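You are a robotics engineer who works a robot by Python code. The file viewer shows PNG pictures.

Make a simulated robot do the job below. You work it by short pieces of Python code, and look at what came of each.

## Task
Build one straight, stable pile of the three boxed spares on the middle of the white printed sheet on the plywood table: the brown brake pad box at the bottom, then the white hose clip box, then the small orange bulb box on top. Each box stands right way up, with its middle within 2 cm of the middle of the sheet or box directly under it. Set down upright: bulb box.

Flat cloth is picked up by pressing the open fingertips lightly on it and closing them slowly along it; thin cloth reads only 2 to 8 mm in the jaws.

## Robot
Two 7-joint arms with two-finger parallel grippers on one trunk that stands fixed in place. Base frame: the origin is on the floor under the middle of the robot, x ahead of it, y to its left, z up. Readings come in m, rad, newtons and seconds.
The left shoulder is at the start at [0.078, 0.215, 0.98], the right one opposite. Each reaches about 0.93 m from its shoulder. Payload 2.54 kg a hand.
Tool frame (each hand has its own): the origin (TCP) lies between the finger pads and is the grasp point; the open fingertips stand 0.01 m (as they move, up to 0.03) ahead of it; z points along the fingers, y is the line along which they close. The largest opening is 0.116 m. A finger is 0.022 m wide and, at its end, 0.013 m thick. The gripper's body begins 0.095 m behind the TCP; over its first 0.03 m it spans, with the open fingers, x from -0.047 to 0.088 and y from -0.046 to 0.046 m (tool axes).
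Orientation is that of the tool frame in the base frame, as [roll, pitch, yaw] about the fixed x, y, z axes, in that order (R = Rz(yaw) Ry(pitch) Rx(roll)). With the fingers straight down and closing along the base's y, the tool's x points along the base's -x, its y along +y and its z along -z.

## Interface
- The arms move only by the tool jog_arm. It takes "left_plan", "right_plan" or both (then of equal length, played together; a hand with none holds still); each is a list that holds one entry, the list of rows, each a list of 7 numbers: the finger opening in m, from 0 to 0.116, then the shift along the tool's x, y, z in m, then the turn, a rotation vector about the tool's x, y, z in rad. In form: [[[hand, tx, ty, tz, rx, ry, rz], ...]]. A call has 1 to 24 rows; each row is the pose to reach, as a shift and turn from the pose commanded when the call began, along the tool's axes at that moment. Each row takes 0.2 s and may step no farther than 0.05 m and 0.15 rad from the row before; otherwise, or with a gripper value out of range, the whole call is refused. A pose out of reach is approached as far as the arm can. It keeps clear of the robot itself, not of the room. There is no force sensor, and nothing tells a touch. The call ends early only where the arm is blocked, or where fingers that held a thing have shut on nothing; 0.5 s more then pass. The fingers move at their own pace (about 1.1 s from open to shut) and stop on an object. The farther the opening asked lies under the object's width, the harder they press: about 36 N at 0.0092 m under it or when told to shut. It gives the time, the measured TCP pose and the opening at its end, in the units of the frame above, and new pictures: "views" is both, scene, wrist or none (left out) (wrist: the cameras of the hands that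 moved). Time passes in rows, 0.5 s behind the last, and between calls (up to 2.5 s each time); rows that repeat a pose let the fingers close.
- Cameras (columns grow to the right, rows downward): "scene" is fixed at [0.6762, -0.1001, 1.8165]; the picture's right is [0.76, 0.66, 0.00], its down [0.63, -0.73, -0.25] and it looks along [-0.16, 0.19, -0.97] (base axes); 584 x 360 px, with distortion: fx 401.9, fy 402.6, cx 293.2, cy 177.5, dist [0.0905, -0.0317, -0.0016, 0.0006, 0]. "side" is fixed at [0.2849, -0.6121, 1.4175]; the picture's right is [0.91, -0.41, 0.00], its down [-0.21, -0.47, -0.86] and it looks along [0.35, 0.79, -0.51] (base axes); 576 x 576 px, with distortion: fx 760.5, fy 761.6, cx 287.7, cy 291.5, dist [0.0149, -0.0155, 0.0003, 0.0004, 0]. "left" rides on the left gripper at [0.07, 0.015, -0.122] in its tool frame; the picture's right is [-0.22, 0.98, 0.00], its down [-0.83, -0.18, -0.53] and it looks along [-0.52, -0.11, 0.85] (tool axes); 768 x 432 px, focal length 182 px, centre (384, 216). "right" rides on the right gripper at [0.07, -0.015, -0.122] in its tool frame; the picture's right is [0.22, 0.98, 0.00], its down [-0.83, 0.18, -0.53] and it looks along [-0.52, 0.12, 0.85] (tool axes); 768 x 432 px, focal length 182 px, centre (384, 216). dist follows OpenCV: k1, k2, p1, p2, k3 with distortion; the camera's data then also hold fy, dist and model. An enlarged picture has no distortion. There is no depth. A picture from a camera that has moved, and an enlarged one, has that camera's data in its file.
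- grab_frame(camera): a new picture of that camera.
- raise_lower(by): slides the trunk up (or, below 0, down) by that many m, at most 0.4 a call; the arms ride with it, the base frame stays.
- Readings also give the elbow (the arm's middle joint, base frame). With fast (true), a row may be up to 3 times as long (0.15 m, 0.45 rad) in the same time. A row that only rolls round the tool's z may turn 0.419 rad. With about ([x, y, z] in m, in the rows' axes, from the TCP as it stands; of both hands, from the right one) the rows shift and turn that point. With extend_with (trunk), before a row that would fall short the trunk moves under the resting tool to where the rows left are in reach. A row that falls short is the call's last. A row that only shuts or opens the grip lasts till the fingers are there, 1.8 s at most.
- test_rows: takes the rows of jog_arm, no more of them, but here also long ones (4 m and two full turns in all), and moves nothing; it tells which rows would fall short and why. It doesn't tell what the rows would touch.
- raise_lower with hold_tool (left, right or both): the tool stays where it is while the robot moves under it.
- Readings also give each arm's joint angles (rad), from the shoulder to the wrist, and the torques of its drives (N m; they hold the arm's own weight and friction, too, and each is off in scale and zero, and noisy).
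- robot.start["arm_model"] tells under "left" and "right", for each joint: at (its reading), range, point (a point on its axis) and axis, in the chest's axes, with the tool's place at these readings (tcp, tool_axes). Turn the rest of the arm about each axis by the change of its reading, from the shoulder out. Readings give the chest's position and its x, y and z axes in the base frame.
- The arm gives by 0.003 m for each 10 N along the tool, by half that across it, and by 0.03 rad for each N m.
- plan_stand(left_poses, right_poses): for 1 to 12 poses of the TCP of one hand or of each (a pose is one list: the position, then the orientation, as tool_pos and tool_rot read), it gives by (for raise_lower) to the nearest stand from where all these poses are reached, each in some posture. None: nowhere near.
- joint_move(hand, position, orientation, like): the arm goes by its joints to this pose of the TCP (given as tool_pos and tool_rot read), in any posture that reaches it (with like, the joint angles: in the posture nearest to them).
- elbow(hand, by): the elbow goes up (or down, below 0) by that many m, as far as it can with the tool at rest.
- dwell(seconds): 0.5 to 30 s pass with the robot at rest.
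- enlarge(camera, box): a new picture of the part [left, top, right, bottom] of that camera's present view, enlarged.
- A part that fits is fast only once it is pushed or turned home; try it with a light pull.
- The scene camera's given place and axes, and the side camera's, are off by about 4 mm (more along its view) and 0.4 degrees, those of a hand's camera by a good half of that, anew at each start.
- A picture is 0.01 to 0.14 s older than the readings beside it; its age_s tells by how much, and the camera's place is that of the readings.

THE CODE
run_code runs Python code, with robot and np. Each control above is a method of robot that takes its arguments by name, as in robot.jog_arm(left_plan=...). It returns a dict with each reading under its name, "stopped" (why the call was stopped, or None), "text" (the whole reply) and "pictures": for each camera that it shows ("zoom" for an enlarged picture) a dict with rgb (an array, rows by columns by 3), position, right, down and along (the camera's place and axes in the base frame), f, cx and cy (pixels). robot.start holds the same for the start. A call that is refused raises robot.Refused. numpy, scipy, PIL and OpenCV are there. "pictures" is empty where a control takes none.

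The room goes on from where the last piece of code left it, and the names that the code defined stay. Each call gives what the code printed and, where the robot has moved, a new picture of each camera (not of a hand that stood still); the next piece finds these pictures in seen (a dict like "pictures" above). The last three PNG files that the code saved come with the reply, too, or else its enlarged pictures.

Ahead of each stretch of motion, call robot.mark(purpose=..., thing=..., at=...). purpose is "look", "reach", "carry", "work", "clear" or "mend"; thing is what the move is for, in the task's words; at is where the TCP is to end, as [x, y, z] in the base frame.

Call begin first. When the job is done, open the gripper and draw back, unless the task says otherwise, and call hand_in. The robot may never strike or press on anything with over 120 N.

Request:
begin()

```text
The code runs in /workdir/runs/start0.
t: 0.0
left_tool_pos: [0.4488, 0.1783, 1.2101]
left_tool_rot: [-3.14, 0.0, -3.14]
left_grip_width: 0.1159
left_joint angles: [2.812, 0.415, -2.225, 1.182, -0.571, 2.011, -2.529]
left_joint torques: [10.33, -3.03, 4.58, -6.4, -0.06, 0.12, -0.02]
left_elbow: [0.1954, 0.3401, 1.2846]
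right_tool_pos: [0.3803, -0.1455, 1.1818]
right_tool_rot: [3.141, -0.001, -3.14]
right_grip_width: 0.1159
right_joint angles: [2.738, 0.572, -1.874, 1.482, -0.618, 2.011, -2.162]
right_joint torques: [9.28, -3.18, 5.46, -4.35, 0.11, 0.05, 0.02]
right_elbow: [0.2042, -0.3867, 1.2586]
trunk travel left (down, up): [-0.216, 0.073]
chest position: [0.0479, -0.0009, 0.9797]
chest axes: [[1.0, 0.0004, 0.0], [-0.0004, 1.0, 0.0], [0.0, 0.0, 1.0]]
at 0 s; pictures: scene, right, left, side
```

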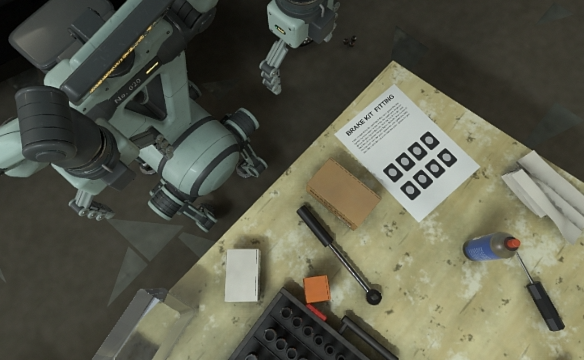

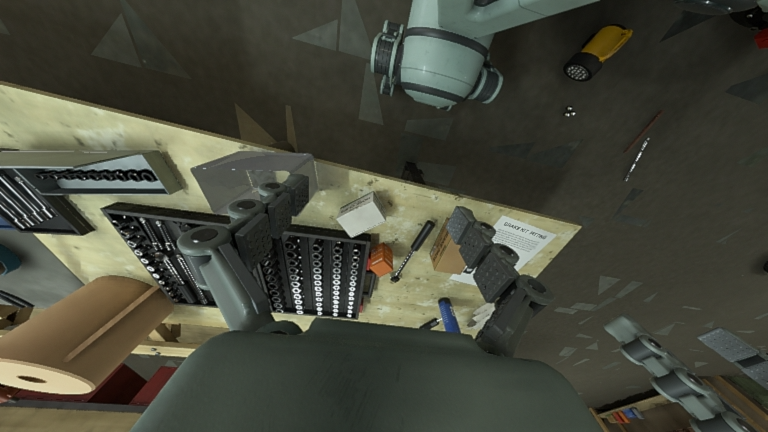

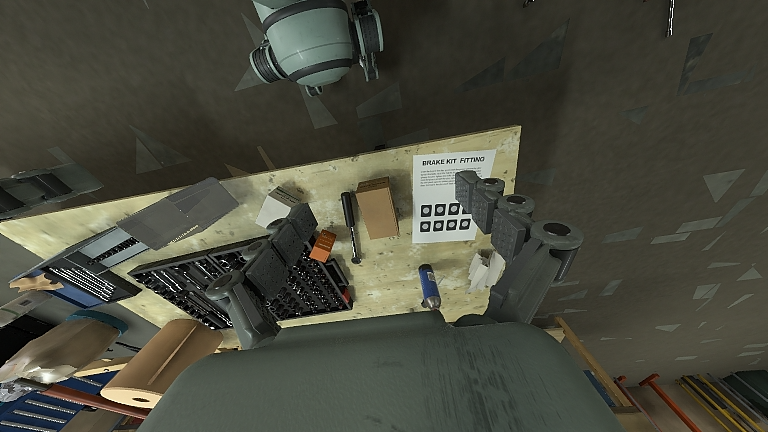

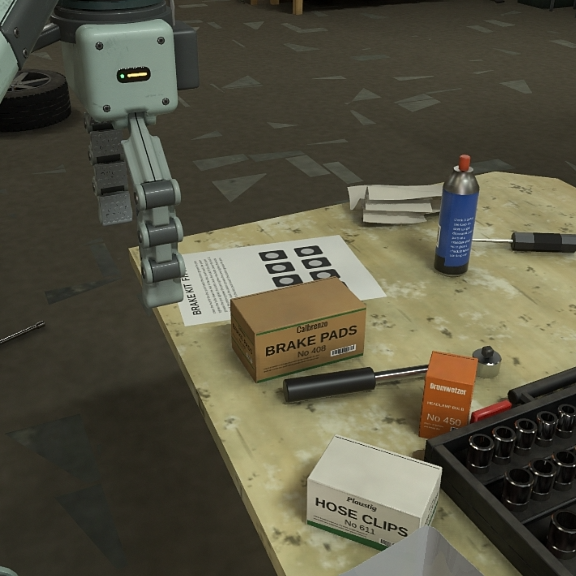

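```python
import pickle
from PIL import Image
print(robot.start.keys())
for k,v in robot.start['pictures'].items():
    print(k,{a:b for a,b in v.items() if a!='rgb'})
print(robot.start['arm_model'])
Z={}
def zoom(name,cam,box):
    r=robot.enlarge(camera=cam,box=box)
    p=r['pictures']['zoom']; Z[name]=p
    Image.fromarray(p['rgb']).save(name+'.png')
    print(name,p['rgb'].shape,{a:b for a,b in p.items() if a!='rgb'})
zoom('s1','side',[215,255,385,405])
zoom('s2','side',[290,420,460,576])
zoom('s3','side',[390,330,510,450])
```

```text
dict_keys(['stopped', 'text', 't', 'left_tool_pos', 'left_tool_rot', 'left_grip_width', 'left_joint angles', 'left_joint torques', 'left_elbow', 'right_tool_pos', 'right_tool_rot', 'right_grip_width', 'right_joint angles', 'right_joint torques', 'right_elbow', 'trunk travel left (down, up)', 'chest position', 'chest axes', 'pictures', 'arm_model'])
scene {'position': array([ 0.6762, -0.1001,  1.8165]), 'right': array([0.7553, 0.6554, 0.    ]), 'down': array([ 0.6345, -0.7312, -0.2505]), 'along': array([-0.1641,  0.1892, -0.9681]), 'f': 401.9, 'cx': 293.2, 'cy': 177.5, 'fy': 402.6, 'dist': array([ 0.0905, -0.0317, -0.0016,  0.0006,  0.    ]), 'model': 'radial', 'age_s': 0.043}
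right {'position': array([ 0.3101, -0.1607,  1.3042]), 'right': array([-2.145e-01,  9.767e-01, -6.000e-04]), 'down': array([0.8256, 0.1818, 0.5341]), 'along': array([ 0.5218,  0.1141, -0.8454]), 'f': 182.4, 'cx': 384.0, 'cy': 216.0, 'age_s': 0.026}
left {'position': array([0.3778, 0.193 , 1.3314]), 'right': array([ 2.131e-01,  9.770e-01, -8.000e-04]), 'down': array([ 0.8252, -0.1796,  0.5356]), 'along': array([ 0.5232, -0.1147, -0.8445]), 'f': 182.4, 'cx': 384.0, 'cy': 216.0, 'age_s': 0.042}
side {'position': array([ 0.2849, -0.6121,  1.4175]), 'right': array([ 0.9136, -0.4066,  0.    ]), 'down': array([-0.2074, -0.4661, -0.8601]), 'along': array([ 0.3497,  0.7858, -0.5102]), 'f': 760.5, 'cx': 287.7, 'cy': 291.5, 'fy': 761.6, 'dist': array([ 0.0149, -0.0155,  0.0003,  0.0004,  0.    ]), 'model': 'radial', 'age_s': 0.035}
{'left': {'at': [2.81242, 0.41486, -2.22477, 1.18176, -0.57055, 2.00992, -2.52951], 'range': [[-1.15192, 2.96706], [-0.40143, 2.56563], [-2.56563, 2.56563], [0.03491, 2.51327], [-2.86234, 2.86234], [-2.00713, 2.00713], [-3.00197, 3.00197]], 'point': [[0.03, 0.1506, 0.0], [0.03, 0.215, 0.0], [0.0611, 0.2573, 0.0909], [0.1471, 0.3415, 0.3052], [0.228, 0.298, 0.3669], [0.3992, 0.178, 0.4655], [0.3993, 0.1779, 0.4105]], 'axis': [[0.0, -1.0, 0.0], [-0.9463, 0.0, 0.3232], [-0.2958, -0.4031, -0.8661], [0.6718, 0.5568, -0.4886], [-0.7406, 0.5192, -0.4266], [0.5741, 0.8188, -0.0002], [-0.0012, 0.0011, 1.0]], 'slides': [False, False, False, False, False, False, False], 'tcp': [0.3995, 0.1777, 0.2305], 'tool_axes': [[-1.0, -0.0005, -0.0012], [-0.0005, 1.0, -0.0011], [0.0012, -0.0011, -1.0]]}, 'right': {'at': [2.7379, 0.57247, -1.87413, 1.48196, -0.61697, 2.00992, -2.16316], 'range': [[-1.15192, 2.96706], [-0.40143, 2.56563], [-2.56563, 2.56563], [0.03491, 2.51327],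 [-2.86234, 2.86234], [-2.00713, 2.00713], [-3.00197, 3.00197]], 'point': [[0.03, -0.1506, 0.0], [0.03, -0.215, 0.0], [0.0647, -0.2719, 0.0812], [0.1551, -0.3886, 0.2777], [0.2158, -0.3191, 0.3387], [0.3326, -0.1454, 0.437], [0.3326, -0.1454, 0.382]], 'axis': [[0.0, -1.0, 0.0], [0.9196, 0.0, -0.3929], [0.3302, -0.5417, 0.773], [-0.8141, 0.251, 0.5237], [0.5051, 0.751, 0.4252], [-0.8298, 0.5581, 0.0], [0.0, 0.0001, -1.0]], 'slides': [False, False, False, False, False, False, False], 'tcp': [0.3326, -0.1454, 0.2021], 'tool_axes': [[-1.0, -0.0003, 0.0], [-0.0003, 1.0, 0.0001], [0.0, 0.0001, -1.0]]}}
s1 (576, 576, 3) {'position': array([ 0.2849, -0.6121,  1.4175]), 'right': array([ 0.9136, -0.4066,  0.    ]), 'down': array([-0.2074, -0.4661, -0.8601]), 'along': array([ 0.3497,  0.7858, -0.5102]), 'f': 2577.8, 'cx': 246.2, 'cy': 157.6, 'age_s': 0.035}
s2 (576, 576, 3) {'position': array([ 0.2849, -0.6121,  1.4175]), 'right': array([ 0.9136, -0.4066,  0.    ]), 'down': array([-0.2074, -0.4661, -0.8601]), 'along': array([ 0.3497,  0.7858, -0.5102]), 'f': 2580.2, 'cx': -7.8, 'cy': -410.3, 'age_s': 0.035}
s3 (576, 576, 3) {'position': array([ 0.2849, -0.6121,  1.4175]), 'right': array([ 0.9136, -0.4066,  0.    ]), 'down': array([-0.2074, -0.4661, -0.8601]), 'along': array([ 0.3497,  0.7858, -0.5102]), 'f': 3657.7, 'cx': -491.6, 'cy': -184.6, 'age_s': 0.035}
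at 0 s; pictures: s1.png, s2.png, s3.png
```

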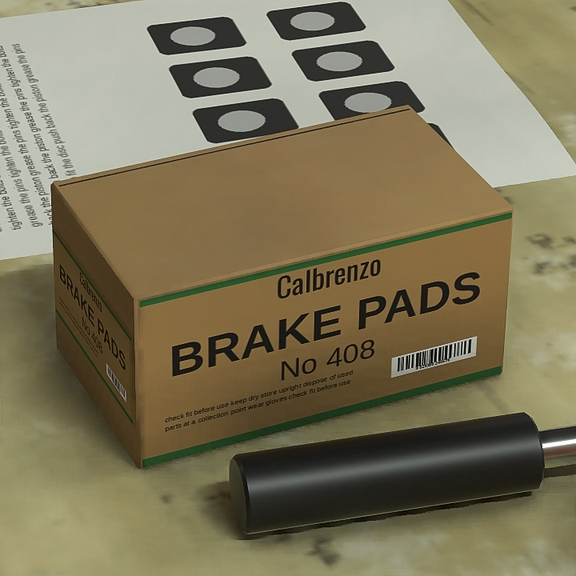

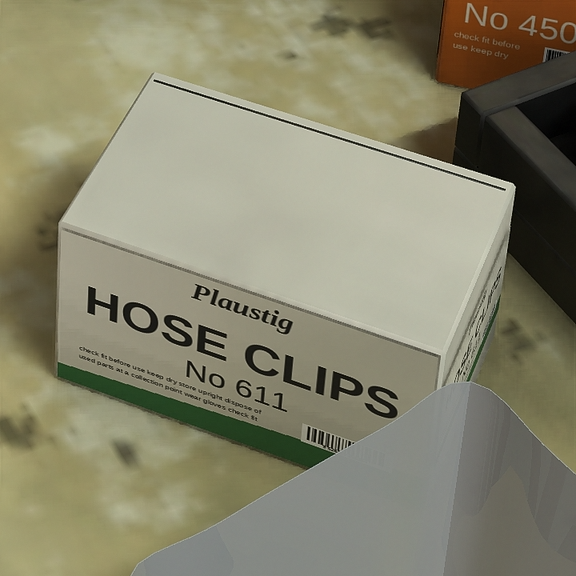

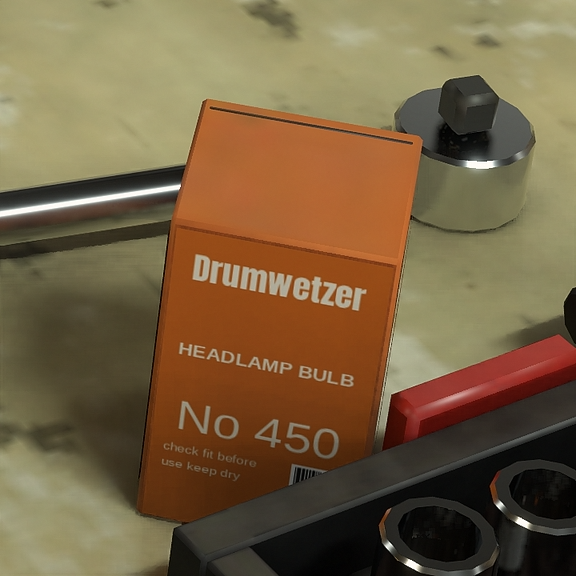

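```python
zoom('t1','scene',[295,150,395,240])
zoom('t2','scene',[205,235,345,325])
zoom('t3','scene',[320,70,500,230])
```

```text
t1 (359, 584, 3) {'position': array([ 0.6762, -0.1001,  1.8165]), 'right': array([0.7553, 0.6554, 0.    ]), 'down': array([ 0.6345, -0.7312, -0.2505]), 'along': array([-0.1641,  0.1892, -0.9681]), 'f': 1610.7, 'cx': 85.7, 'cy': 109.7, 'age_s': 0.043}
t2 (359, 584, 3) {'position': array([ 0.6762, -0.1001,  1.8165]), 'right': array([0.7553, 0.6554, 0.    ]), 'down': array([ 0.6345, -0.7312, -0.2505]), 'along': array([-0.1641,  0.1892, -0.9681]), 'f': 1628.2, 'cx': 365.0, 'cy': -231.5, 'age_s': 0.043}
t3 (359, 584, 3) {'position': array([ 0.6762, -0.1001,  1.8165]), 'right': array([0.7553, 0.6554, 0.    ]), 'down': array([ 0.6345, -0.7312, -0.2505]), 'along': array([-0.1641,  0.1892, -0.9681]), 'f': 909.7, 'cx': 32.8, 'cy': 240.9, 'age_s': 0.043}
at 0 s; pictures: t1.png, t2.png, t3.png
```

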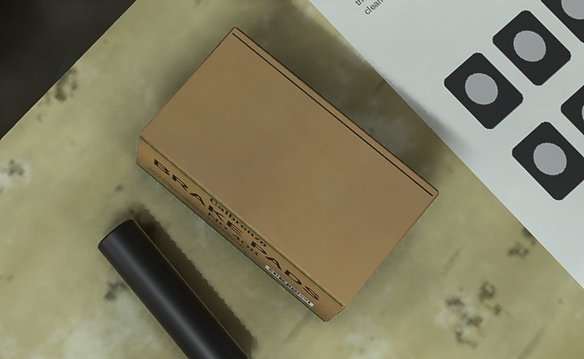

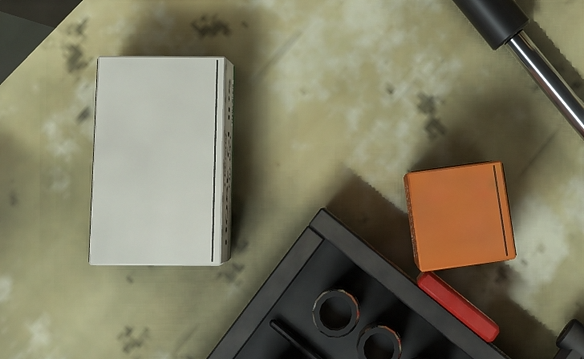

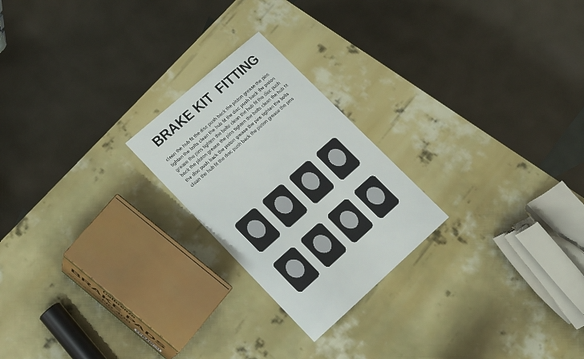

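```python
import cv2
np.set_printoptions(precision=4,suppress=True)
def ray(p,u,v):
    if 'dist' in p:
        K=np.array([[p['f'],0,p['cx']],[0,p['fy'],p['cy']],[0,0,1]])
        x,y=cv2.undistortPoints(np.array([[[u,v]]],float),K,np.array(p['dist']))[0,0]
    else:
        x=(u-p['cx'])/p['f'];y=(v-p['cy'])/p['f']
    d=x*np.array(p['right'])+y*np.array(p['down'])+np.array(p['along'])
    return np.array(p['position']),d/np.linalg.norm(d)
def proj(p,X):
    d=np.array(X)-p['position']
    x=d@p['right']/(d@p['along']);y=d@p['down']/(d@p['along'])
    if 'dist' in p:
        k1,k2,p1,p2,k3=p['dist'];r2=x*x+y*y;s=1+k1*r2+k2*r2*r2
        x,y=x*s+2*p1*x*y+p2*(r2+2*x*x),y*s+p1*(r2+2*y*y)+2*p2*x*y
    return np.array([p['cx']+p['f']*x,p['cy']+p.get('fy',p['f'])*y])
def tri(*obs):
    A=np.zeros((3,3));b=np.zeros(3);rs=[]
    for p,u,v in obs:
        o,d=ray(p,u,v);M=np.eye(3)-np.outer(d,d);A+=M;b+=M@o;rs.append((o,M))
    X=np.linalg.solve(A,b)
    return X,[round(float(np.linalg.norm(M@(X-o))),4) for o,M in rs]
def onz(p,u,v,z):
    o,d=ray(p,u,v);return o+d*(z-o[2])/d[2]
print('brown')
for a,b in [((52,182),(235,27)),((410,105),(439,193)),((513,210),(345,305)),((136,298),(139,136)),((141,469),(137,161)),((501,374),(327,322))]:
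    print(tri((Z['s1'],*a),(Z['t1'],*b)))
print('white')
for a,b in [((153,73),(224,57)),((515,183),(220,265)),((443,349),(89,264)),((60,222),(98,57))]:
    print(tri((Z['s2'],*a),(Z['t2'],*b)))
print('orange')
for a,b in [((205,99),(501,161)),((422,137),(516,257)),((401,262),(420,271)),((173,219),(408,173))]:
    print(tri((Z['s3'],*a),(Z['t2'],*b)))
zoom('s4','side',[160,190,400,380])
zoom('l1','left',[330,130,530,270])
zoom('r1','right',[290,160,470,300])
```

```text
brown
(array([0.5556, 0.1716, 0.9165]), [0.0015, 0.0015])
(array([0.7065, 0.1721, 0.9147]), [0.0016, 0.0016])
(array([0.7059, 0.0871, 0.9142]), [0.0017, 0.0017])
(array([0.5553, 0.085 , 0.9171]), [0.002, 0.002])
(array([0.5554, 0.0871, 0.8412]), [0.0012, 0.0012])
(array([0.7062, 0.0877, 0.8394]), [0.0023, 0.0023])
white
(array([ 0.5688, -0.0964,  0.902 ]), [0.0019, 0.0019])
(array([ 0.6413, -0.1794,  0.9021]), [0.0022, 0.0022])
(array([ 0.588 , -0.225 ,  0.9042]), [0.0021, 0.0021])
(array([ 0.5164, -0.1423,  0.9037]), [0.0018, 0.0018])
orange
(array([ 0.7195, -0.0402,  0.9256]), [0.0022, 0.0022])
(array([ 0.7569, -0.0727,  0.9252]), [0.002, 0.002])
(array([ 0.7233, -0.111 ,  0.9267]), [0.0021, 0.0021])
(array([ 0.6863, -0.0775,  0.9266]), [0.002, 0.002])
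s4 (576, 576, 3) {'position': array([ 0.2849, -0.6121,  1.4175]), 'right': array([ 0.9136, -0.4066,  0.    ]), 'down': array([-0.2074, -0.4661, -0.8601]), 'along': array([ 0.3497,  0.7858, -0.5102]), 'f': 1825.8, 'cx': 306.5, 'cy': 303.4, 'age_s': 0.035}
l1 (432, 768, 3) {'position': array([0.3778, 0.193 , 1.3314]), 'right': array([ 0.2131,  0.977 , -0.0008]), 'down': array([ 0.8252, -0.1796,  0.5356]), 'along': array([ 0.5232, -0.1147, -0.8445]), 'f': 562.7, 'cx': 242.1, 'cy': 265.4, 'age_s': 0.042}
r1 (432, 768, 3) {'position': array([ 0.3101, -0.1607,  1.3042]), 'right': array([-0.2145,  0.9767, -0.0006]), 'down': array([0.8256, 0.1818, 0.5341]), 'along': array([ 0.5218,  0.1141, -0.8454]), 'f': 562.7, 'cx': 396.3, 'cy': 172.8, 'age_s': 0.026}
at 0 s; pictures: s4.png, l1.png, r1.png
```

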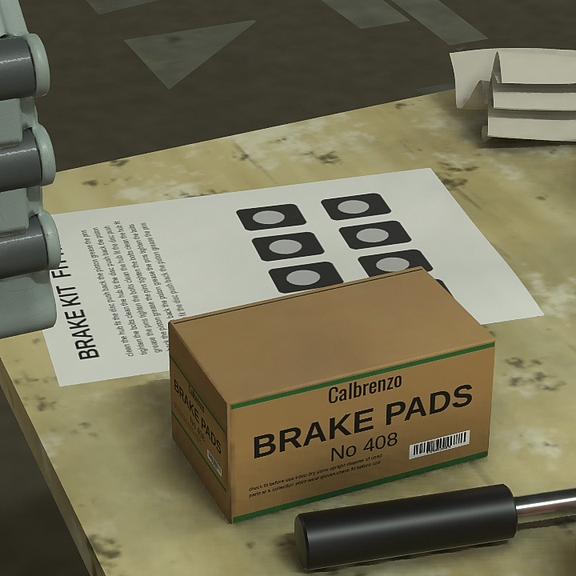

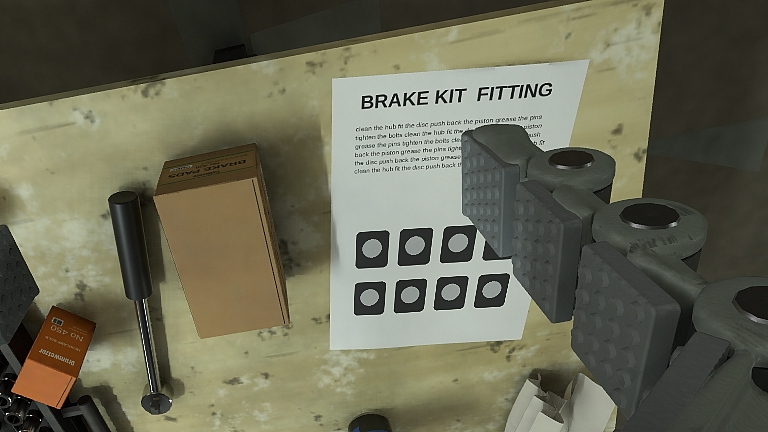

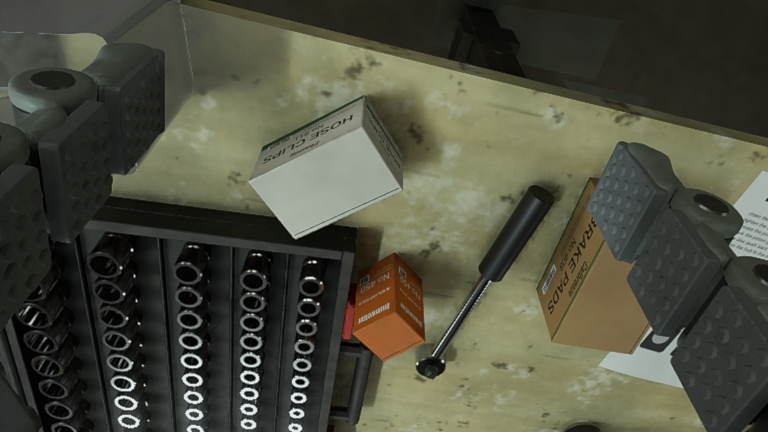

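```python
print('sheet')
print(tri((Z['s4'],59,386),(Z['t3'],126,141),(Z['l1'],332,78)),tri((Z['s4'],59,386),(Z['t3'],126,141)))
print(tri((Z['s4'],544,315),(Z['t3'],314,341),(Z['l1'],330,350)),tri((Z['s4'],544,315),(Z['t3'],314,341)))
print(tri((Z['s4'],431,168),(Z['t3'],448,216),(Z['l1'],522,340)),tri((Z['s4'],431,168),(Z['t3'],448,216)))
print(tri((Z['t3'],259,31),(Z['l1'],590,59)))
for n,pts in [('t3',[(126,141),(314,341),(448,216),(259,31)]),('l1',[(332,78),(330,350),(522,340),(590,59)]),('s4',[(59,386),(544,315),(431,168)])]:
    P=np.array([onz(Z[n],*q,0.84) for q in pts]);print(n,P,(P[0]+P[2])/2)
print('brown')
for a,b,c in [((52,182),(235,27),(258,176)),((410,105),(439,193),(289,323)),((513,210),(345,305),(200,338)),((136,298),(139,136),(154,196))]:
    print(tri((Z['s1'],*a),(Z['t1'],*b),(Z['l1'],*c)),onz(Z['l1'],*c,0.915))
print('white')
for a,b,c in [((153,73),(224,57),(402,189)),((515,183),(220,265),(295,238)),((443,349),(89,264),(249,181)),((60,222),(98,57),(361,127))]:
    print(tri((Z['s2'],*a),(Z['t2'],*b),(Z['r1'],*c)),onz(Z['r1'],*c,0.902))
print('orange')
for a,b,c in [((205,99),(501,161),(424,340)),((422,137),(516,257),(383,360)),((401,262),(420,271),(353,333)),((173,219),(408,173),(395,310))]:
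    print(tri((Z['s3'],*a),(Z['t2'],*b),(Z['r1'],*c)),onz(Z['r1'],*c,0.925))
S=robot.start['pictures']
print('can',tri((S['side'],465,157),(S['scene'],513,243)))
zoom('t4','scene',[60,220,290,360])
zoom('s5','side',[50,0,250,330])
zoom('r2','right',[170,130,400,260])
```

```text
sheet
(array([0.5127, 0.2445, 0.844 ]), [0.0017, 0.0037, 0.0033]) (array([0.5132, 0.2498, 0.8398]), [0.0007, 0.0007])
(array([0.8101, 0.2023, 0.8435]), [0.0039, 0.0027, 0.0029]) (array([0.8114, 0.207 , 0.838 ]), [0.0019, 0.0019])
(array([0.841 , 0.4136, 0.842 ]), [0.0038, 0.0016, 0.0032]) (array([0.8418, 0.4188, 0.8365]), [0.001, 0.001])
(array([0.5445, 0.457 , 0.8396]), [0.0016, 0.0016])
t3 [[0.5138 0.2494 0.84  ]
 [0.8127 0.2052 0.84  ]
 [0.8421 0.4163 0.84  ]
 [0.5446 0.4587 0.84  ]] [0.6779 0.3329 0.84  ]
l1 [[0.5135 0.2416 0.84  ]
 [0.8155 0.2    0.84  ]
 [0.8468 0.4136 0.84  ]
 [0.544  0.455  0.84  ]] [0.6801 0.3276 0.84  ]
s4 [[0.5126 0.2501 0.84  ]
 [0.8082 0.2054 0.84  ]
 [0.8378 0.4133 0.84  ]] [0.6752 0.3317 0.84  ]
brown
(array([0.555 , 0.1688, 0.9187]), [0.0018, 0.0025, 0.0019]) [0.5561 0.1668 0.915 ]
(array([0.7054, 0.1684, 0.9179]), [0.0024, 0.0029, 0.0024]) [0.7076 0.1658 0.915 ]
(array([0.7045, 0.0833, 0.9183]), [0.0028, 0.0032, 0.0026]) [0.7074 0.0797 0.915 ]
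(array([0.5546, 0.0831, 0.9187]), [0.002, 0.0028, 0.0017]) [0.5553 0.0807 0.915 ]
white
(array([ 0.5694, -0.0977,  0.9045]), [0.0032, 0.0013, 0.0022]) [ 0.5734 -0.0981  0.902 ]
(array([ 0.6416, -0.1804,  0.9051]), [0.0036, 0.0016, 0.0023]) [ 0.6469 -0.1816  0.902 ]
(array([ 0.5883, -0.2257,  0.9065]), [0.0031, 0.0016, 0.0018]) [ 0.5934 -0.2274  0.902 ]
(array([ 0.5173, -0.1431,  0.9061]), [0.0031, 0.0011, 0.0023]) [ 0.5219 -0.1435  0.902 ]
orange
(array([ 0.7196, -0.0419,  0.9291]), [0.0039, 0.0015, 0.0028]) [ 0.7279 -0.0413  0.925 ]
(array([ 0.7567, -0.0745,  0.9289]), [0.0039, 0.0015, 0.0029]) [ 0.7653 -0.0747  0.925 ]
(array([ 0.7234, -0.1118,  0.9301]), [0.0038, 0.0014, 0.0027]) [ 0.7331 -0.1111  0.925 ]
(array([ 0.6865, -0.0785,  0.9293]), [0.0033, 0.0013, 0.0022]) [ 0.6938 -0.0779  0.925 ]
can (array([0.9413, 0.2324, 1.0256]), [0.0018, 0.0018])
t4 (359, 584, 3) {'position': array([ 0.6762, -0.1001,  1.8165]), 'right': array([0.7553, 0.6554, 0.    ]), 'down': array([ 0.6345, -0.7312, -0.2505]), 'along': array([-0.1641,  0.1892, -0.9681]), 'f': 1046.3, 'cx': 592.2, 'cy': -108.2, 'age_s': 0.043}
s5 (576, 576, 3) {'position': array([ 0.2849, -0.6121,  1.4175]), 'right': array([ 0.9136, -0.4066,  0.    ]), 'down': array([-0.2074, -0.4661, -0.8601]), 'along': array([ 0.3497,  0.7858, -0.5102]), 'f': 1331.0, 'cx': 509.7, 'cy': 508.6, 'age_s': 0.035}
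r2 (432, 768, 3) {'position': array([ 0.3101, -0.1607,  1.3042]), 'right': array([-0.2145,  0.9767, -0.0006]), 'down': array([0.8256, 0.1818, 0.5341]), 'along': array([ 0.5218,  0.1141, -0.8454]), 'f': 606.0, 'cx': 713.0, 'cy': 285.8, 'age_s': 0.026}
at 0 s; pictures: t4.png, s5.png, r2.png
```

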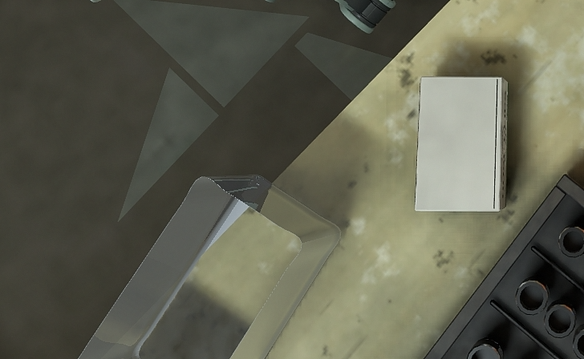

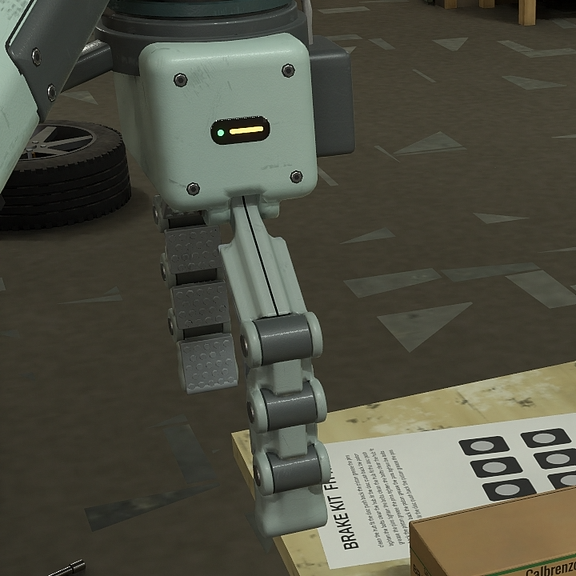

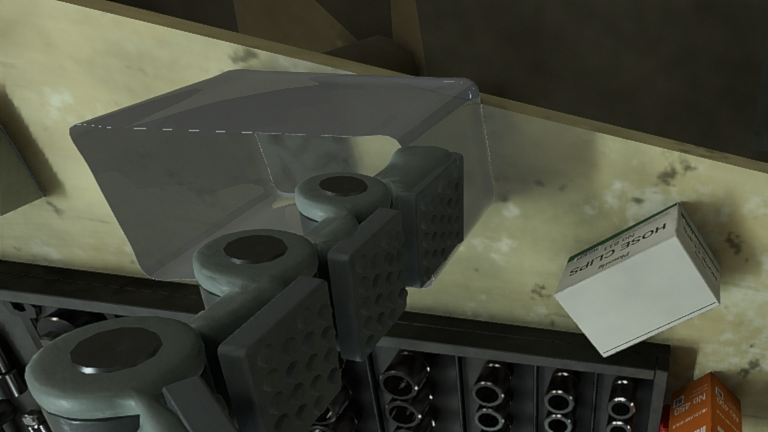

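```python
from scipy.spatial.transform import Rotation as Rot, Slerp
print('bin top corner',tri((Z['s2'],466,381),(Z['t4'],203,177)))
print('bin foot',onz(Z['t4'],265,177,0.842),onz(Z['t4'],342,232,0.842))
print('ratchet handle',onz(Z['t1'],115,233,0.857),onz(Z['t2'],510,35,0.857),'head',onz(S['scene'],374,297,0.86))
print('tray corner',tri((Z['s3'],174,529),(Z['t2'],323,208)),'latch',tri((Z['s3'],391,396),(Z['t2'],427,272)))
R0=np.diag([-1.,1,-1])
def RT(yaw,tilt=0):
    return Rot.from_euler('z',yaw,degrees=True).as_matrix()@Rot.from_euler('y',-tilt,degrees=True).as_matrix()@R0
def pose6(p,R): return [float(x) for x in p]+[float(x) for x in Rot.from_matrix(R).as_euler('xyz')]
cmd={h:(np.array(robot.start[h+'_tool_pos']),Rot.from_euler('xyz',robot.start[h+'_tool_rot']).as_matrix()) for h in ('left','right')}
def row(h,g,p,R):
    p0,Rc=cmd[h]
    return [float(g)]+[float(x) for x in Rc.T@(np.array(p)-p0)]+[float(x) for x in Rot.from_matrix(Rc.T@R).as_rotvec()]
for name,p,R in [('b',[.63,.126,.885],RT(0)),('bp',[.678,.33,.885],RT(-8)),('w',[.579,-.162,.88],RT(-49)),('w up',[.579,-.162,.99],RT(-49)),('wp',[.678,.33,.955],RT(-8)),('wp up',[.678,.33,1.03],RT(-8)),
   ('o20',[.722,-.077,.90],RT(-41.6,20)),('o30',[.722,-.077,.90],RT(-41.6,30)),('op30',[.678,.33,1.04],RT(-8,30)),('op30up',[.678,.33,1.1],RT(-8,30))]:
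    print(name,robot.plan_stand(left_poses=[pose6(p,R)])['text'])
seq=[([.63,.126,.98],RT(0)),([.63,.126,.885],RT(0)),([.65,.22,.93],RT(-4)),([.678,.33,.885],RT(-8)),([.678,.33,.97],RT(-8)),([.579,-.162,.97],RT(-49)),([.579,-.162,.88],RT(-49)),([.579,-.162,.98],RT(-49)),([.678,.33,.99],RT(-8)),([.678,.33,.955],RT(-8)),([.678,.33,1.03],RT(-8)),([.69,-.05,.99],RT(-41.6,30)),([.722,-.077,.9],RT(-41.6,30)),([.722,-.077,.98],RT(-41.6,30)),([.678,.33,1.07],RT(-8,30)),([.678,.33,1.04],RT(-8,30))]
print(robot.test_rows(left_plan=[[row('left',.116,p,R) for p,R in seq]])['text'])
```

```text
bin top corner (array([ 0.4911, -0.3101,  1.0316]), [0.0274, 0.0274])
bin foot [ 0.4624 -0.3023  0.842 ] [ 0.5477 -0.2907  0.842 ]
ratchet handle [0.5773 0.041  0.857 ] [0.6829 0.0215 0.857 ] head [ 0.8348 -0.0041  0.86  ]
tray corner (array([ 0.6634, -0.1215,  0.8803]), [0.0022, 0.0022]) latch (array([ 0.7284, -0.1092,  0.886 ]), [0.0025, 0.0025])
b by: 0.0
bp by: 0.0
w by: 0.0
w up by: None
wp by: 0.0
wp up by: None
o20 by: 0.0
o30 by: 0.0
op30 by: 0.0
op30up by: 0.0
left hand would fall short: row 5, 9, 11 (row 5: joint 7 at its end (1 is at the shoulder); short by 0.016 m and 0.0 rad; another posture of the arm reaches the last pose; with extend_with the robot looks for a place from which the rows are in reach)
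at 0 s; pictures: scene, side
```

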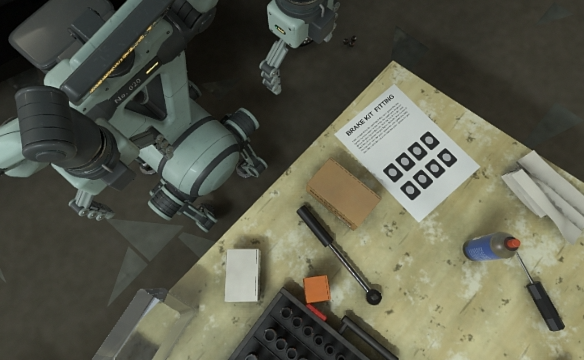

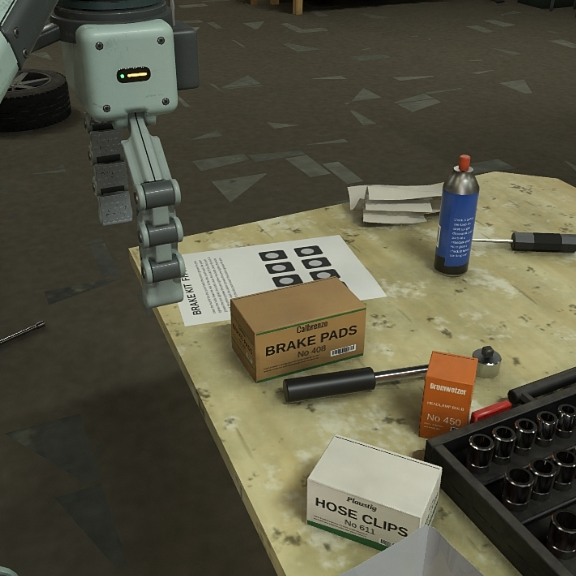

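```python
print('bin top corner',tri((Z['s2'],466,381),(Z['t4'],300,238)))
from scipy.optimize import least_squares
AM=robot.start['arm_model']
chest=np.array(robot.start['chest position'])
def fk(h,q,ch=None):
    ch=chest if ch is None else ch
    m=AM[h];R=np.eye(3);t=np.zeros(3);pts=[]
    for i in range(7):
        a=np.array(m['axis'][i]);a/=np.linalg.norm(a);p=np.array(m['point'][i])
        pts.append(R@p+t+ch)
        Ri=Rot.from_rotvec(a*(q[i]-m['at'][i])).as_matrix()
        t=R@(p-Ri@p)+t;R=R@Ri
    return R@np.array(m['tcp'])+t+ch,R@np.array(m['tool_axes']).T,np.array(pts)
def ik(h,p,R,q0,ch=None):
    lo,hi=np.array(AM[h]['range']).T
    def f(q):
        a,b,_=fk(h,q,ch)
        return np.r_[(a-p)*10,Rot.from_matrix(b@R.T).as_rotvec()*3,(q-q0)*0.01]
    s=least_squares(f,np.clip(q0,lo+1e-3,hi-1e-3),bounds=(lo,hi))
    return s.x,np.linalg.norm(s.fun[:3])/10
for tb,tw,to in [(15,20,30),(20,25,35)]:
    seq=[([.61,.126,.98],RT(0,tb)),([.63,.126,.885],RT(0,tb)),([.65,.22,.93],RT(-4,tb)),([.678,.33,.885],RT(-8,tb)),([.655,.33,.98],RT(-8,tb)),([.56,-.14,.97],RT(-49,tw)),([.579,-.162,.88],RT(-49,tw)),([.579,-.162,.98],RT(-49,tw)),([.678,.33,.99],RT(-8,tw)),([.678,.33,.955],RT(-8,tw)),([.65,.33,1.04],RT(-8,tw)),([.69,-.05,.99],RT(-41.6,to)),([.722,-.077,.9],RT(-41.6,to)),([.722,-.077,.98],RT(-41.6,to)),([.678,.33,1.07],RT(-8,to)),([.678,.33,1.04],RT(-8,to))]
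    q=np.array(robot.start['left_joint angles'])
    print(tb,tw,to)
    for p,R in seq:
        q,e=ik('left',np.array(p),R,q);pts=fk('left',q)[2]
        print(p,np.round(q,2),round(e,4),'elbow',np.round(pts[3],2),'wrist',np.round(pts[5],2))
    print(robot.test_rows(left_plan=[[row('left',.116,p,R) for p,R in seq]])['text'])
```

```text
bin top corner (array([ 0.5439, -0.2884,  0.9762]), [0.0004, 0.0004])
15 20 30
[0.61, 0.126, 0.98] [ 2.5   0.4  -2.32  1.51 -0.89  1.25 -2.39] 0.0 elbow [0.28 0.34 1.24] wrist [0.55 0.13 1.21]
[0.63, 0.126, 0.885] [ 2.38  0.39 -2.39  1.57 -0.99  1.06 -2.33] 0.0 elbow [0.32 0.33 1.21] wrist [0.57 0.13 1.11]
[0.65, 0.22, 0.93] [ 2.41  0.56 -2.39  1.46 -0.98  1.19 -2.63] 0.0 elbow [0.29 0.39 1.2 ] wrist [0.59 0.22 1.16]
[0.678, 0.33, 0.885] [ 2.3   0.71 -2.43  1.32 -1.02  1.17 -2.94] 0.0 elbow [0.29 0.43 1.15] wrist [0.62 0.34 1.11]
[0.655, 0.33, 0.98] [ 2.44  0.7  -2.4   1.28 -0.97  1.35 -2.96] 0.0 elbow [0.27 0.43 1.18] wrist [0.59 0.34 1.21]
[0.56, -0.14, 0.97] [ 2.34  0.05 -2.    1.36 -0.83  1.11 -2.89] 0.0 elbow [0.34 0.21 1.22] wrist [ 0.51 -0.08  1.19]
[0.579, -0.162, 0.88] [ 2.21 -0.03 -2.08  1.36 -0.9   0.96 -2.85] 0.0 elbow [0.36 0.19 1.18] wrist [ 0.53 -0.1   1.1 ]
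[0.579, -0.162, 0.98] [ 2.3  -0.03 -1.99  1.21 -0.82  1.17 -2.93] 0.0 elbow [0.34 0.19 1.21] wrist [ 0.53 -0.1   1.2 ]
[0.678, 0.33, 0.99] [ 2.43  0.7  -2.37  1.25 -1.    1.28 -2.97] 0.0 elbow [0.27 0.43 1.18] wrist [0.6  0.34 1.21]
[0.678, 0.33, 0.955] [ 2.4   0.73 -2.39  1.32 -1.03  1.21 -2.94] 0.0 elbow [0.27 0.44 1.17] wrist [0.6  0.34 1.18]
[0.65, 0.33, 1.04] [ 2.52  0.71 -2.36  1.26 -0.98  1.38 -2.96] 0.0 elbow [0.25 0.43 1.2 ] wrist [0.57 0.34 1.26]
[0.69, -0.05, 0.99] [ 2.18  0.22 -1.96  1.18 -1.01  1.08 -3.  ] 0.0 elbow [0.37 0.27 1.17] wrist [0.6  0.03 1.19]
[0.722, -0.077, 0.9] [ 2.03  0.13 -2.01  1.1  -1.07  0.95 -3.  ] 0.0 elbow [0.4  0.24 1.13] wrist [0.63 0.   1.1 ]
[0.722, -0.077, 0.98] [ 1.94  0.13 -1.61  0.97 -1.34  1.27 -3.  ] 0.0 elbow [0.4  0.24 1.11] wrist [0.63 0.   1.18]
[0.678, 0.33, 1.07] [ 2.17  0.85 -1.66  1.26 -1.45  1.53 -2.86] 0.0 elbow [0.28 0.46 1.12] wrist [0.56 0.35 1.27]
[0.678, 0.33, 1.04] [ 2.14  0.89 -1.68  1.34 -1.46  1.48 -2.83] 0.0 elbow [0.28 0.47 1.1 ] wrist [0.56 0.35 1.24]
every row is in reach
20 25 35
[0.61, 0.126, 0.98] [ 2.54  0.43 -2.32  1.6  -0.97  1.17 -2.32] 0.0 elbow [0.27 0.35 1.24] wrist [0.53 0.13 1.2 ]
[0.63, 0.126, 0.885] [ 2.41  0.41 -2.4   1.66 -1.09  0.97 -2.24] 0.0 elbow [0.31 0.34 1.21] wrist [0.55 0.13 1.11]
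[0.65, 0.22, 0.93] [ 2.44  0.6  -2.4   1.55 -1.06  1.1  -2.56] 0.0 elbow [0.28 0.4  1.2 ] wrist [0.57 0.23 1.15]
[0.678, 0.33, 0.885] [ 2.34  0.76 -2.44  1.41 -1.09  1.07 -2.89] 0.0 elbow [0.28 0.45 1.15] wrist [0.6  0.34 1.11]
[0.655, 0.33, 0.98] [ 2.48  0.76 -2.4   1.37 -1.03  1.26 -2.91] 0.0 elbow [0.25 0.44 1.18] wrist [0.58 0.34 1.2 ]
[0.56, -0.14, 0.97] [ 2.35  0.11 -2.    1.46 -0.89  1.   -2.84] 0.0 elbow [0.33 0.23 1.22] wrist [ 0.49 -0.07  1.18]
[0.579, -0.162, 0.88] [ 2.23  0.02 -2.09  1.46 -0.98  0.84 -2.78] 0.0 elbow [0.36 0.2  1.19] wrist [ 0.51 -0.09  1.09]
[0.579, -0.162, 0.98] [ 2.31  0.03 -1.98  1.31 -0.87  1.06 -2.88] 0.0 elbow [0.34 0.21 1.21] wrist [ 0.51 -0.09  1.19]
[0.678, 0.33, 0.99] [ 2.46  0.76 -2.37  1.35 -1.06  1.19 -2.92] 0.0 elbow [0.26 0.44 1.18] wrist [0.58 0.34 1.2 ]
[0.678, 0.33, 0.955] [ 2.43  0.78 -2.39  1.41 -1.1   1.12 -2.88] 0.0 elbow [0.26 0.45 1.17] wrist [0.58 0.34 1.17]
[0.65, 0.33, 1.04] [ 2.56  0.77 -2.35  1.36 -1.04  1.3  -2.91] 0.0 elbow [0.23 0.45 1.19] wrist [0.55 0.34 1.25]
[0.69, -0.05, 0.99] [ 2.24  0.25 -2.06  1.28 -0.96  0.92 -2.99] 0.0 elbow [0.35 0.28 1.19] wrist [0.59 0.04 1.18]
[0.722, -0.077, 0.9] [ 2.09  0.16 -2.11  1.21 -1.02  0.78 -2.98] 0.0 elbow [0.39 0.25 1.14] wrist [0.62 0.01 1.09]
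[0.722, -0.077, 0.98] [ 2.09  0.17 -1.91  1.09 -1.09  1.01 -3.  ] 0.0 elbow [0.38 0.25 1.15] wrist [0.62 0.01 1.17]
[0.678, 0.33, 1.07] [ 2.44  0.86 -2.09  1.36 -1.25  1.27 -2.85] 0.0 elbow [0.24 0.47 1.16] wrist [0.54 0.35 1.26]
[0.678, 0.33, 1.04] [ 2.42  0.89 -2.11  1.43 -1.29  1.22 -2.82] 0.0 elbow [0.24 0.48 1.15] wrist [0.54 0.35 1.23]
every row is in reach
at 0 s; pictures: scene, side
```

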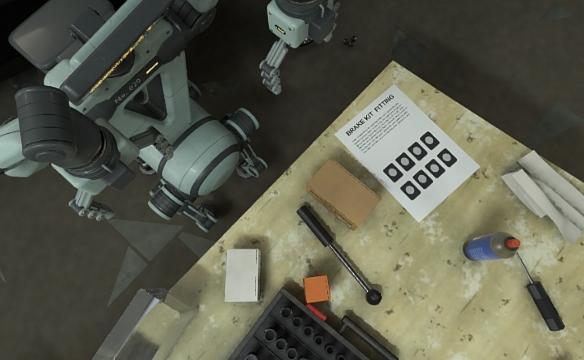

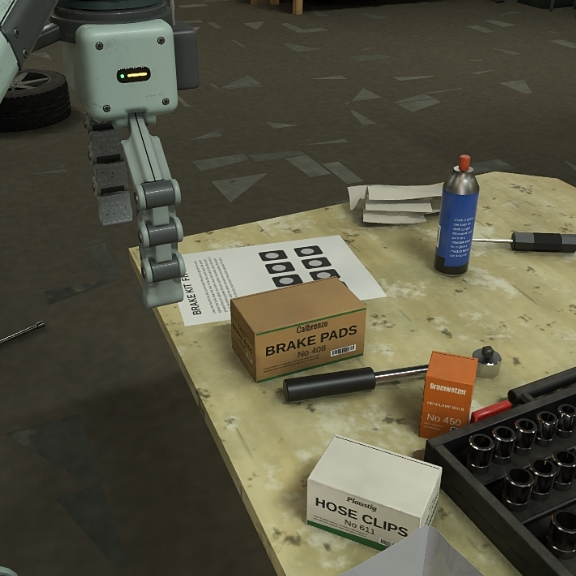

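```python
from scipy.interpolate import BSpline
def path(h,ctrl,R1,g0,g1=None,step=0.04,rstep=0.12,nmin=3,rwin=(0,1),gwin=(0,1)):
    p0,Rc=cmd[h]
    C=np.array([p0]+[np.array(c,float) for c in ctrl]);k=min(2,len(C)-1)
    kn=np.r_[[0]*k,np.linspace(0,1,len(C)-k+1),[1]*k]
    P=BSpline(kn,C,k)(np.linspace(0,1,600));s=np.r_[0,np.cumsum(np.linalg.norm(np.diff(P,axis=0),axis=1))];L=s[-1]
    sl=Slerp([0,1],Rot.from_matrix([Rc,R1]));g1=g0 if g1 is None else g1
    for n in range(nmin,60):
        t=(np.arange(n)+.5)/n;a=min(.5,3.0/n)
        v=np.sin(np.pi/2*np.minimum(1,np.minimum(t,1-t)/a));u=np.cumsum(v)/v.sum();u=np.clip(u,0,1)
        ps=np.array([np.interp(u*L,s,P[:,i]) for i in range(3)]).T
        ur=np.clip((u-rwin[0])/(rwin[1]-rwin[0]),0,1);Rs=sl(ur).as_matrix()
        ang=Rot.from_matrix(Rc.T@R1).magnitude()
        if np.diff(np.r_[0,u]).max()*L<=step and np.diff(np.r_[0,ur]).max()*ang<=rstep: break
    gs=g0+(g1-g0)*np.clip((u-gwin[0])/(gwin[1]-gwin[0]),0,1)
    return [(g,p,R) for g,p,R in zip(gs,ps,Rs)]
def run(h,seq,views='none',test=True):
    global last
    rows=[row(h,*s) for s in seq]
    assert len(rows)<=24,len(rows)
    if test:
        t=robot.test_rows(**{h+'_plan':[rows]})['text']
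        assert 'every row is in reach' in t,t
    kw={h+'_plan':[rows]}
    if views!='none': kw['views']=views
    r=robot.jog_arm(**kw);last=r
    cmd[h]=(np.array(seq[-1][1]),seq[-1][2])
    Rm=Rot.from_euler('xyz',r[h+'_tool_rot']).as_matrix()
    print('rows',len(rows),'stopped',r['stopped'],'t',r['t'],'pos',r[h+'_tool_pos'],'err',np.array(r[h+'_tool_pos'])-cmd[h][0],'roterr',Rot.from_matrix(Rm@cmd[h][1].T).as_rotvec(),'grip',r[h+'_grip_width'])
    print(' q',r[h+'_joint angles'],'tau',r[h+'_joint torques'],'chest',r['chest position'])
    return r
Rb=RT(0.2,20);gb=np.array([.630,.125,.886])
robot.mark(purpose='reach',thing='brown brake pad box',at=gb.tolist())
pre=gb-0.085*Rb[:,2]
run('left',path('left',[pre-0.10*Rb[:,2],pre],Rb,.116,rwin=(0,.85)))
```

```text
rows 10 stopped None t 2.4 pos [0.5983, 0.1241, 0.963] err [-0.0026 -0.0008 -0.0029] roterr [-0.0005 -0.0039 -0.0021] grip 0.1159
 q [2.442, 0.518, -2.173, 1.67, -1.136, 1.236, -2.197] tau [14.84, -1.49, 7.94, -5.93, -0.81, -0.43, 0.04] chest [0.0479, -0.0009, 0.98]
at 2 s; pictures: scene, left, side
```

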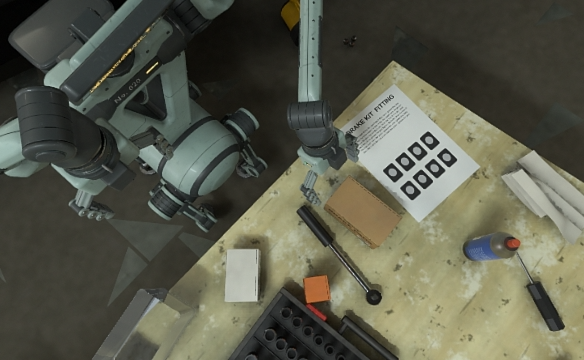

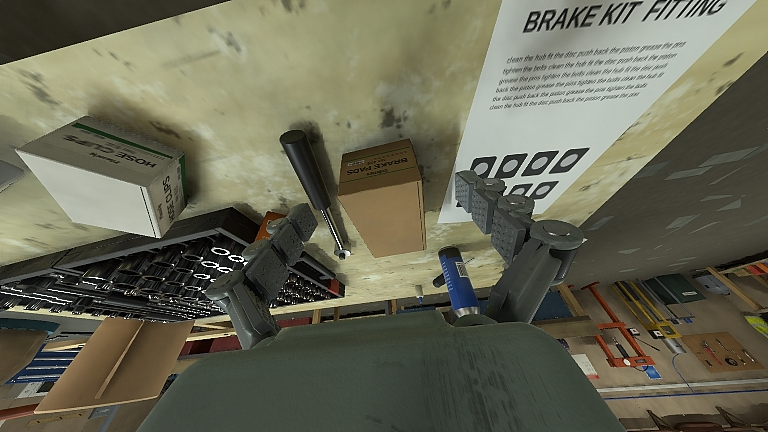

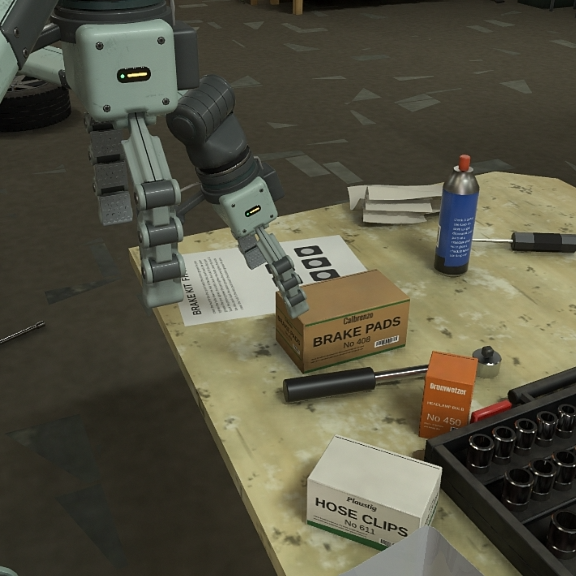

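```python
zoom('s1','side',[255,235,425,385])
zoom('t1','scene',[315,165,415,255])
zoom('l1','left',[290,125,490,270])
```

```text
s1 (576, 576, 3) {'position': array([ 0.2849, -0.6121,  1.4175]), 'right': array([ 0.9136, -0.4066,  0.    ]), 'down': array([-0.2074, -0.4661, -0.8601]), 'along': array([ 0.3497,  0.7858, -0.5102]), 'f': 2577.8, 'cx': 110.7, 'cy': 225.3, 'age_s': 0.024}
t1 (359, 584, 3) {'position': array([ 0.6762, -0.1001,  1.8165]), 'right': array([0.7553, 0.6554, 0.    ]), 'down': array([ 0.6345, -0.7312, -0.2505]), 'along': array([-0.1641,  0.1892, -0.9681]), 'f': 1612.2, 'cx': 6.2, 'cy': 49.9, 'age_s': 0.033}
l1 (432, 768, 3) {'position': array([0.4914, 0.1386, 1.0534]), 'right': array([0.1977, 0.9774, 0.0744]), 'down': array([ 0.5919, -0.1796,  0.7857]), 'along': array([ 0.7814, -0.1113, -0.6141]), 'f': 543.3, 'cx': 366.1, 'cy': 271.1, 'age_s': 0.031}
at 2 s; pictures: s1.png, t1.png, l1.png
```

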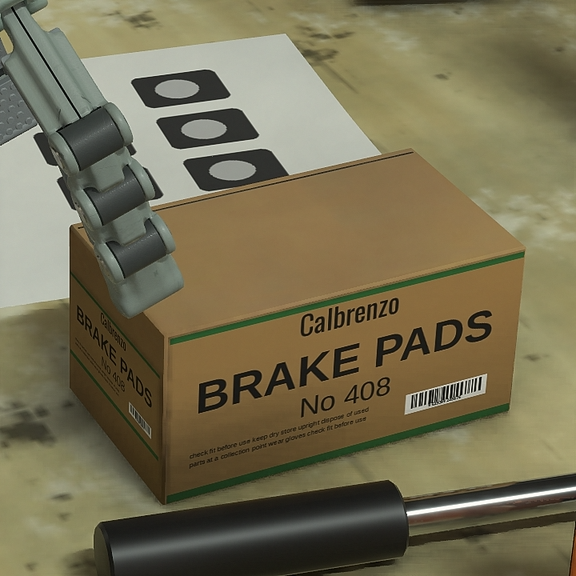

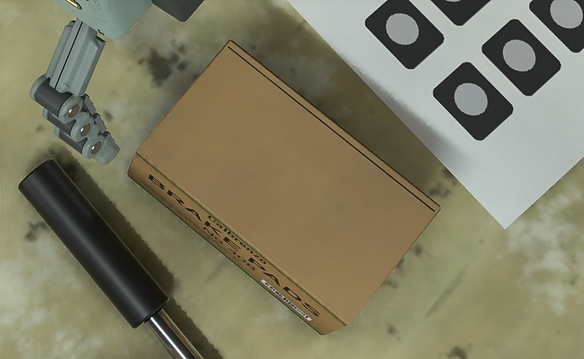

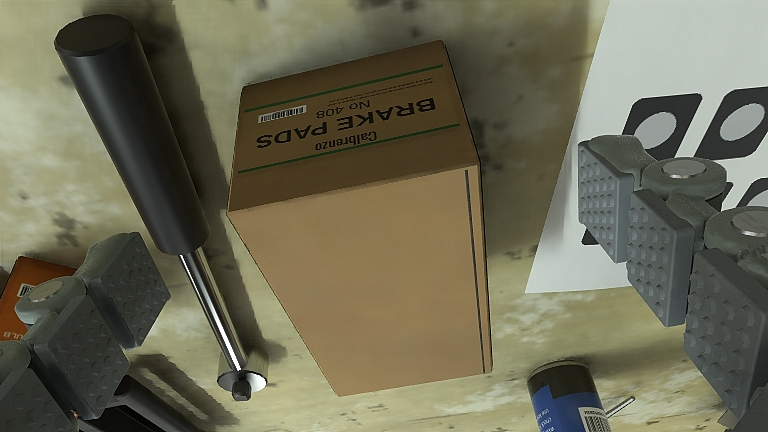

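```python
A=[];B=[];C=[]
for a,b,c in [((70,226),(231,39),(479,164)),((411,148),(441,207),(492,373)),((525,247),(347,325),(338,396)),((166,336),(136,152),(227,212))]:
    X,e=tri((Z['s1'],*a),(Z['t1'],*b),(Z['l1'],*c));A.append(X);B.append(onz(Z['l1'],*c,0.917));C.append(tri((Z['s1'],*a),(Z['t1'],*b))[0])
    print(X,e,B[-1],C[-1])
def rect(P):
    P=np.array(P);d=(P[1]-P[0]+P[2]-P[3])/2;e=(P[0]-P[3]+P[1]-P[2])/2
    return P.mean(0),round(np.degrees(np.arctan2(d[1],d[0])),1),round(np.degrees(np.arctan2(e[1],e[0]))-90,1),round(np.linalg.norm(d),4),round(np.linalg.norm(e),4)
for P in (A,B,C): print(rect(P))
print('bottom',tri((Z['s1'],166,507),(Z['t1'],128,174),(Z['l1'],243,86)),tri((Z['s1'],71,388),(Z['l1'],443,40)))
print('sheet corner',tri((Z['t1'],506,229),(Z['l1'],525,293),(Z['s4'],544,315)),onz(Z['l1'],525,293,.842))
L=seen['left']
print('white by left cam',[onz(L,*c,0.905) for c in [(146,186),(161,238),(73,223),(15,149)]])
```

```text
[0.616  0.1634 0.9185] [0.0029, 0.0024, 0.0025] [0.6192 0.1616 0.917 ] [0.6161 0.1671 0.9146]
[0.7656 0.1644 0.9198] [0.0041, 0.0028, 0.0028] [0.7761 0.1633 0.917 ] [0.767  0.169  0.9138]
[0.7655 0.0789 0.9198] [0.0036, 0.0029, 0.0022] [0.7744 0.0752 0.917 ] [0.767  0.0822 0.9151]
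[0.6157 0.077  0.9194] [0.0026, 0.0032, 0.0021] [0.6179 0.0737 0.917 ] [0.6167 0.0801 0.9162]
(array([0.6907, 0.1209, 0.9194]), np.float64(0.5), np.float64(-0.1), np.float64(0.1497), np.float64(0.086))
(array([0.6969, 0.1185, 0.917 ]), np.float64(0.6), np.float64(-1.0), np.float64(0.1567), np.float64(0.088))
(array([0.6917, 0.1246, 0.9149]), np.float64(0.8), np.float64(0.2), np.float64(0.1506), np.float64(0.0869))
bottom (array([0.6164, 0.0777, 0.8438]), [0.0021, 0.0031, 0.0024]) (array([0.6132, 0.1614, 0.8457]), [0.0014, 0.0014])
sheet corner (array([0.8109, 0.2027, 0.8434]), [0.0028, 0.0028, 0.0045]) [0.8168 0.2017 0.842 ]
white by left cam [array([ 0.5666, -0.101 ,  0.905 ]), array([ 0.64  , -0.1843,  0.905 ]), array([ 0.5889, -0.234 ,  0.905 ]), array([ 0.5145, -0.1464,  0.905 ])]
at 2 s; pictures: none, as the robot has not moved
```

```python
Rb=RT(0.4,20);gb=np.array([.692,.1205,.890])
robot.mark(purpose='reach',thing='brown brake pad box',at=gb.tolist())
run('left',path('left',[gb-0.07*Rb[:,2],gb],Rb,.116,step=0.03))
zoom('s1','side',[235,195,435,395])
zoom('l1','left',[240,80,540,320])
```

```text
rows 7 stopped None t 4.2 pos [0.6916, 0.1194, 0.8901] err [-0.0004 -0.0011  0.0001] roterr [-0.0005 -0.0039 -0.0056] grip 0.1159
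 q [2.199, 0.394, -2.201, 1.384, -1.192, 1.131, -2.314] tau [18.02, -0.96, 8.21, -5.1, -0.75, -0.49, 0.02] chest [0.0473, -0.0002, 0.9799]
s1 (576, 576, 3) {'position': array([ 0.2849, -0.6121,  1.4175]), 'right': array([ 0.9136, -0.4066,  0.    ]), 'down': array([-0.2074, -0.4661, -0.8601]), 'along': array([ 0.3497,  0.7858, -0.5102]), 'f': 2191.6, 'cx': 151.7, 'cy': 277.9, 'age_s': 0.026}
l1 (432, 768, 3) {'position': array([0.5844, 0.1341, 0.9802]), 'right': array([0.1973, 0.9776, 0.0735]), 'down': array([ 0.5913, -0.1784,  0.7865]), 'along': array([ 0.782 , -0.1117, -0.6132]), 'f': 328.3, 'cx': 373.2, 'cy': 244.8, 'age_s': 0.033}
at 4 s; pictures: scene, left, side, s1.png, l1.png
```

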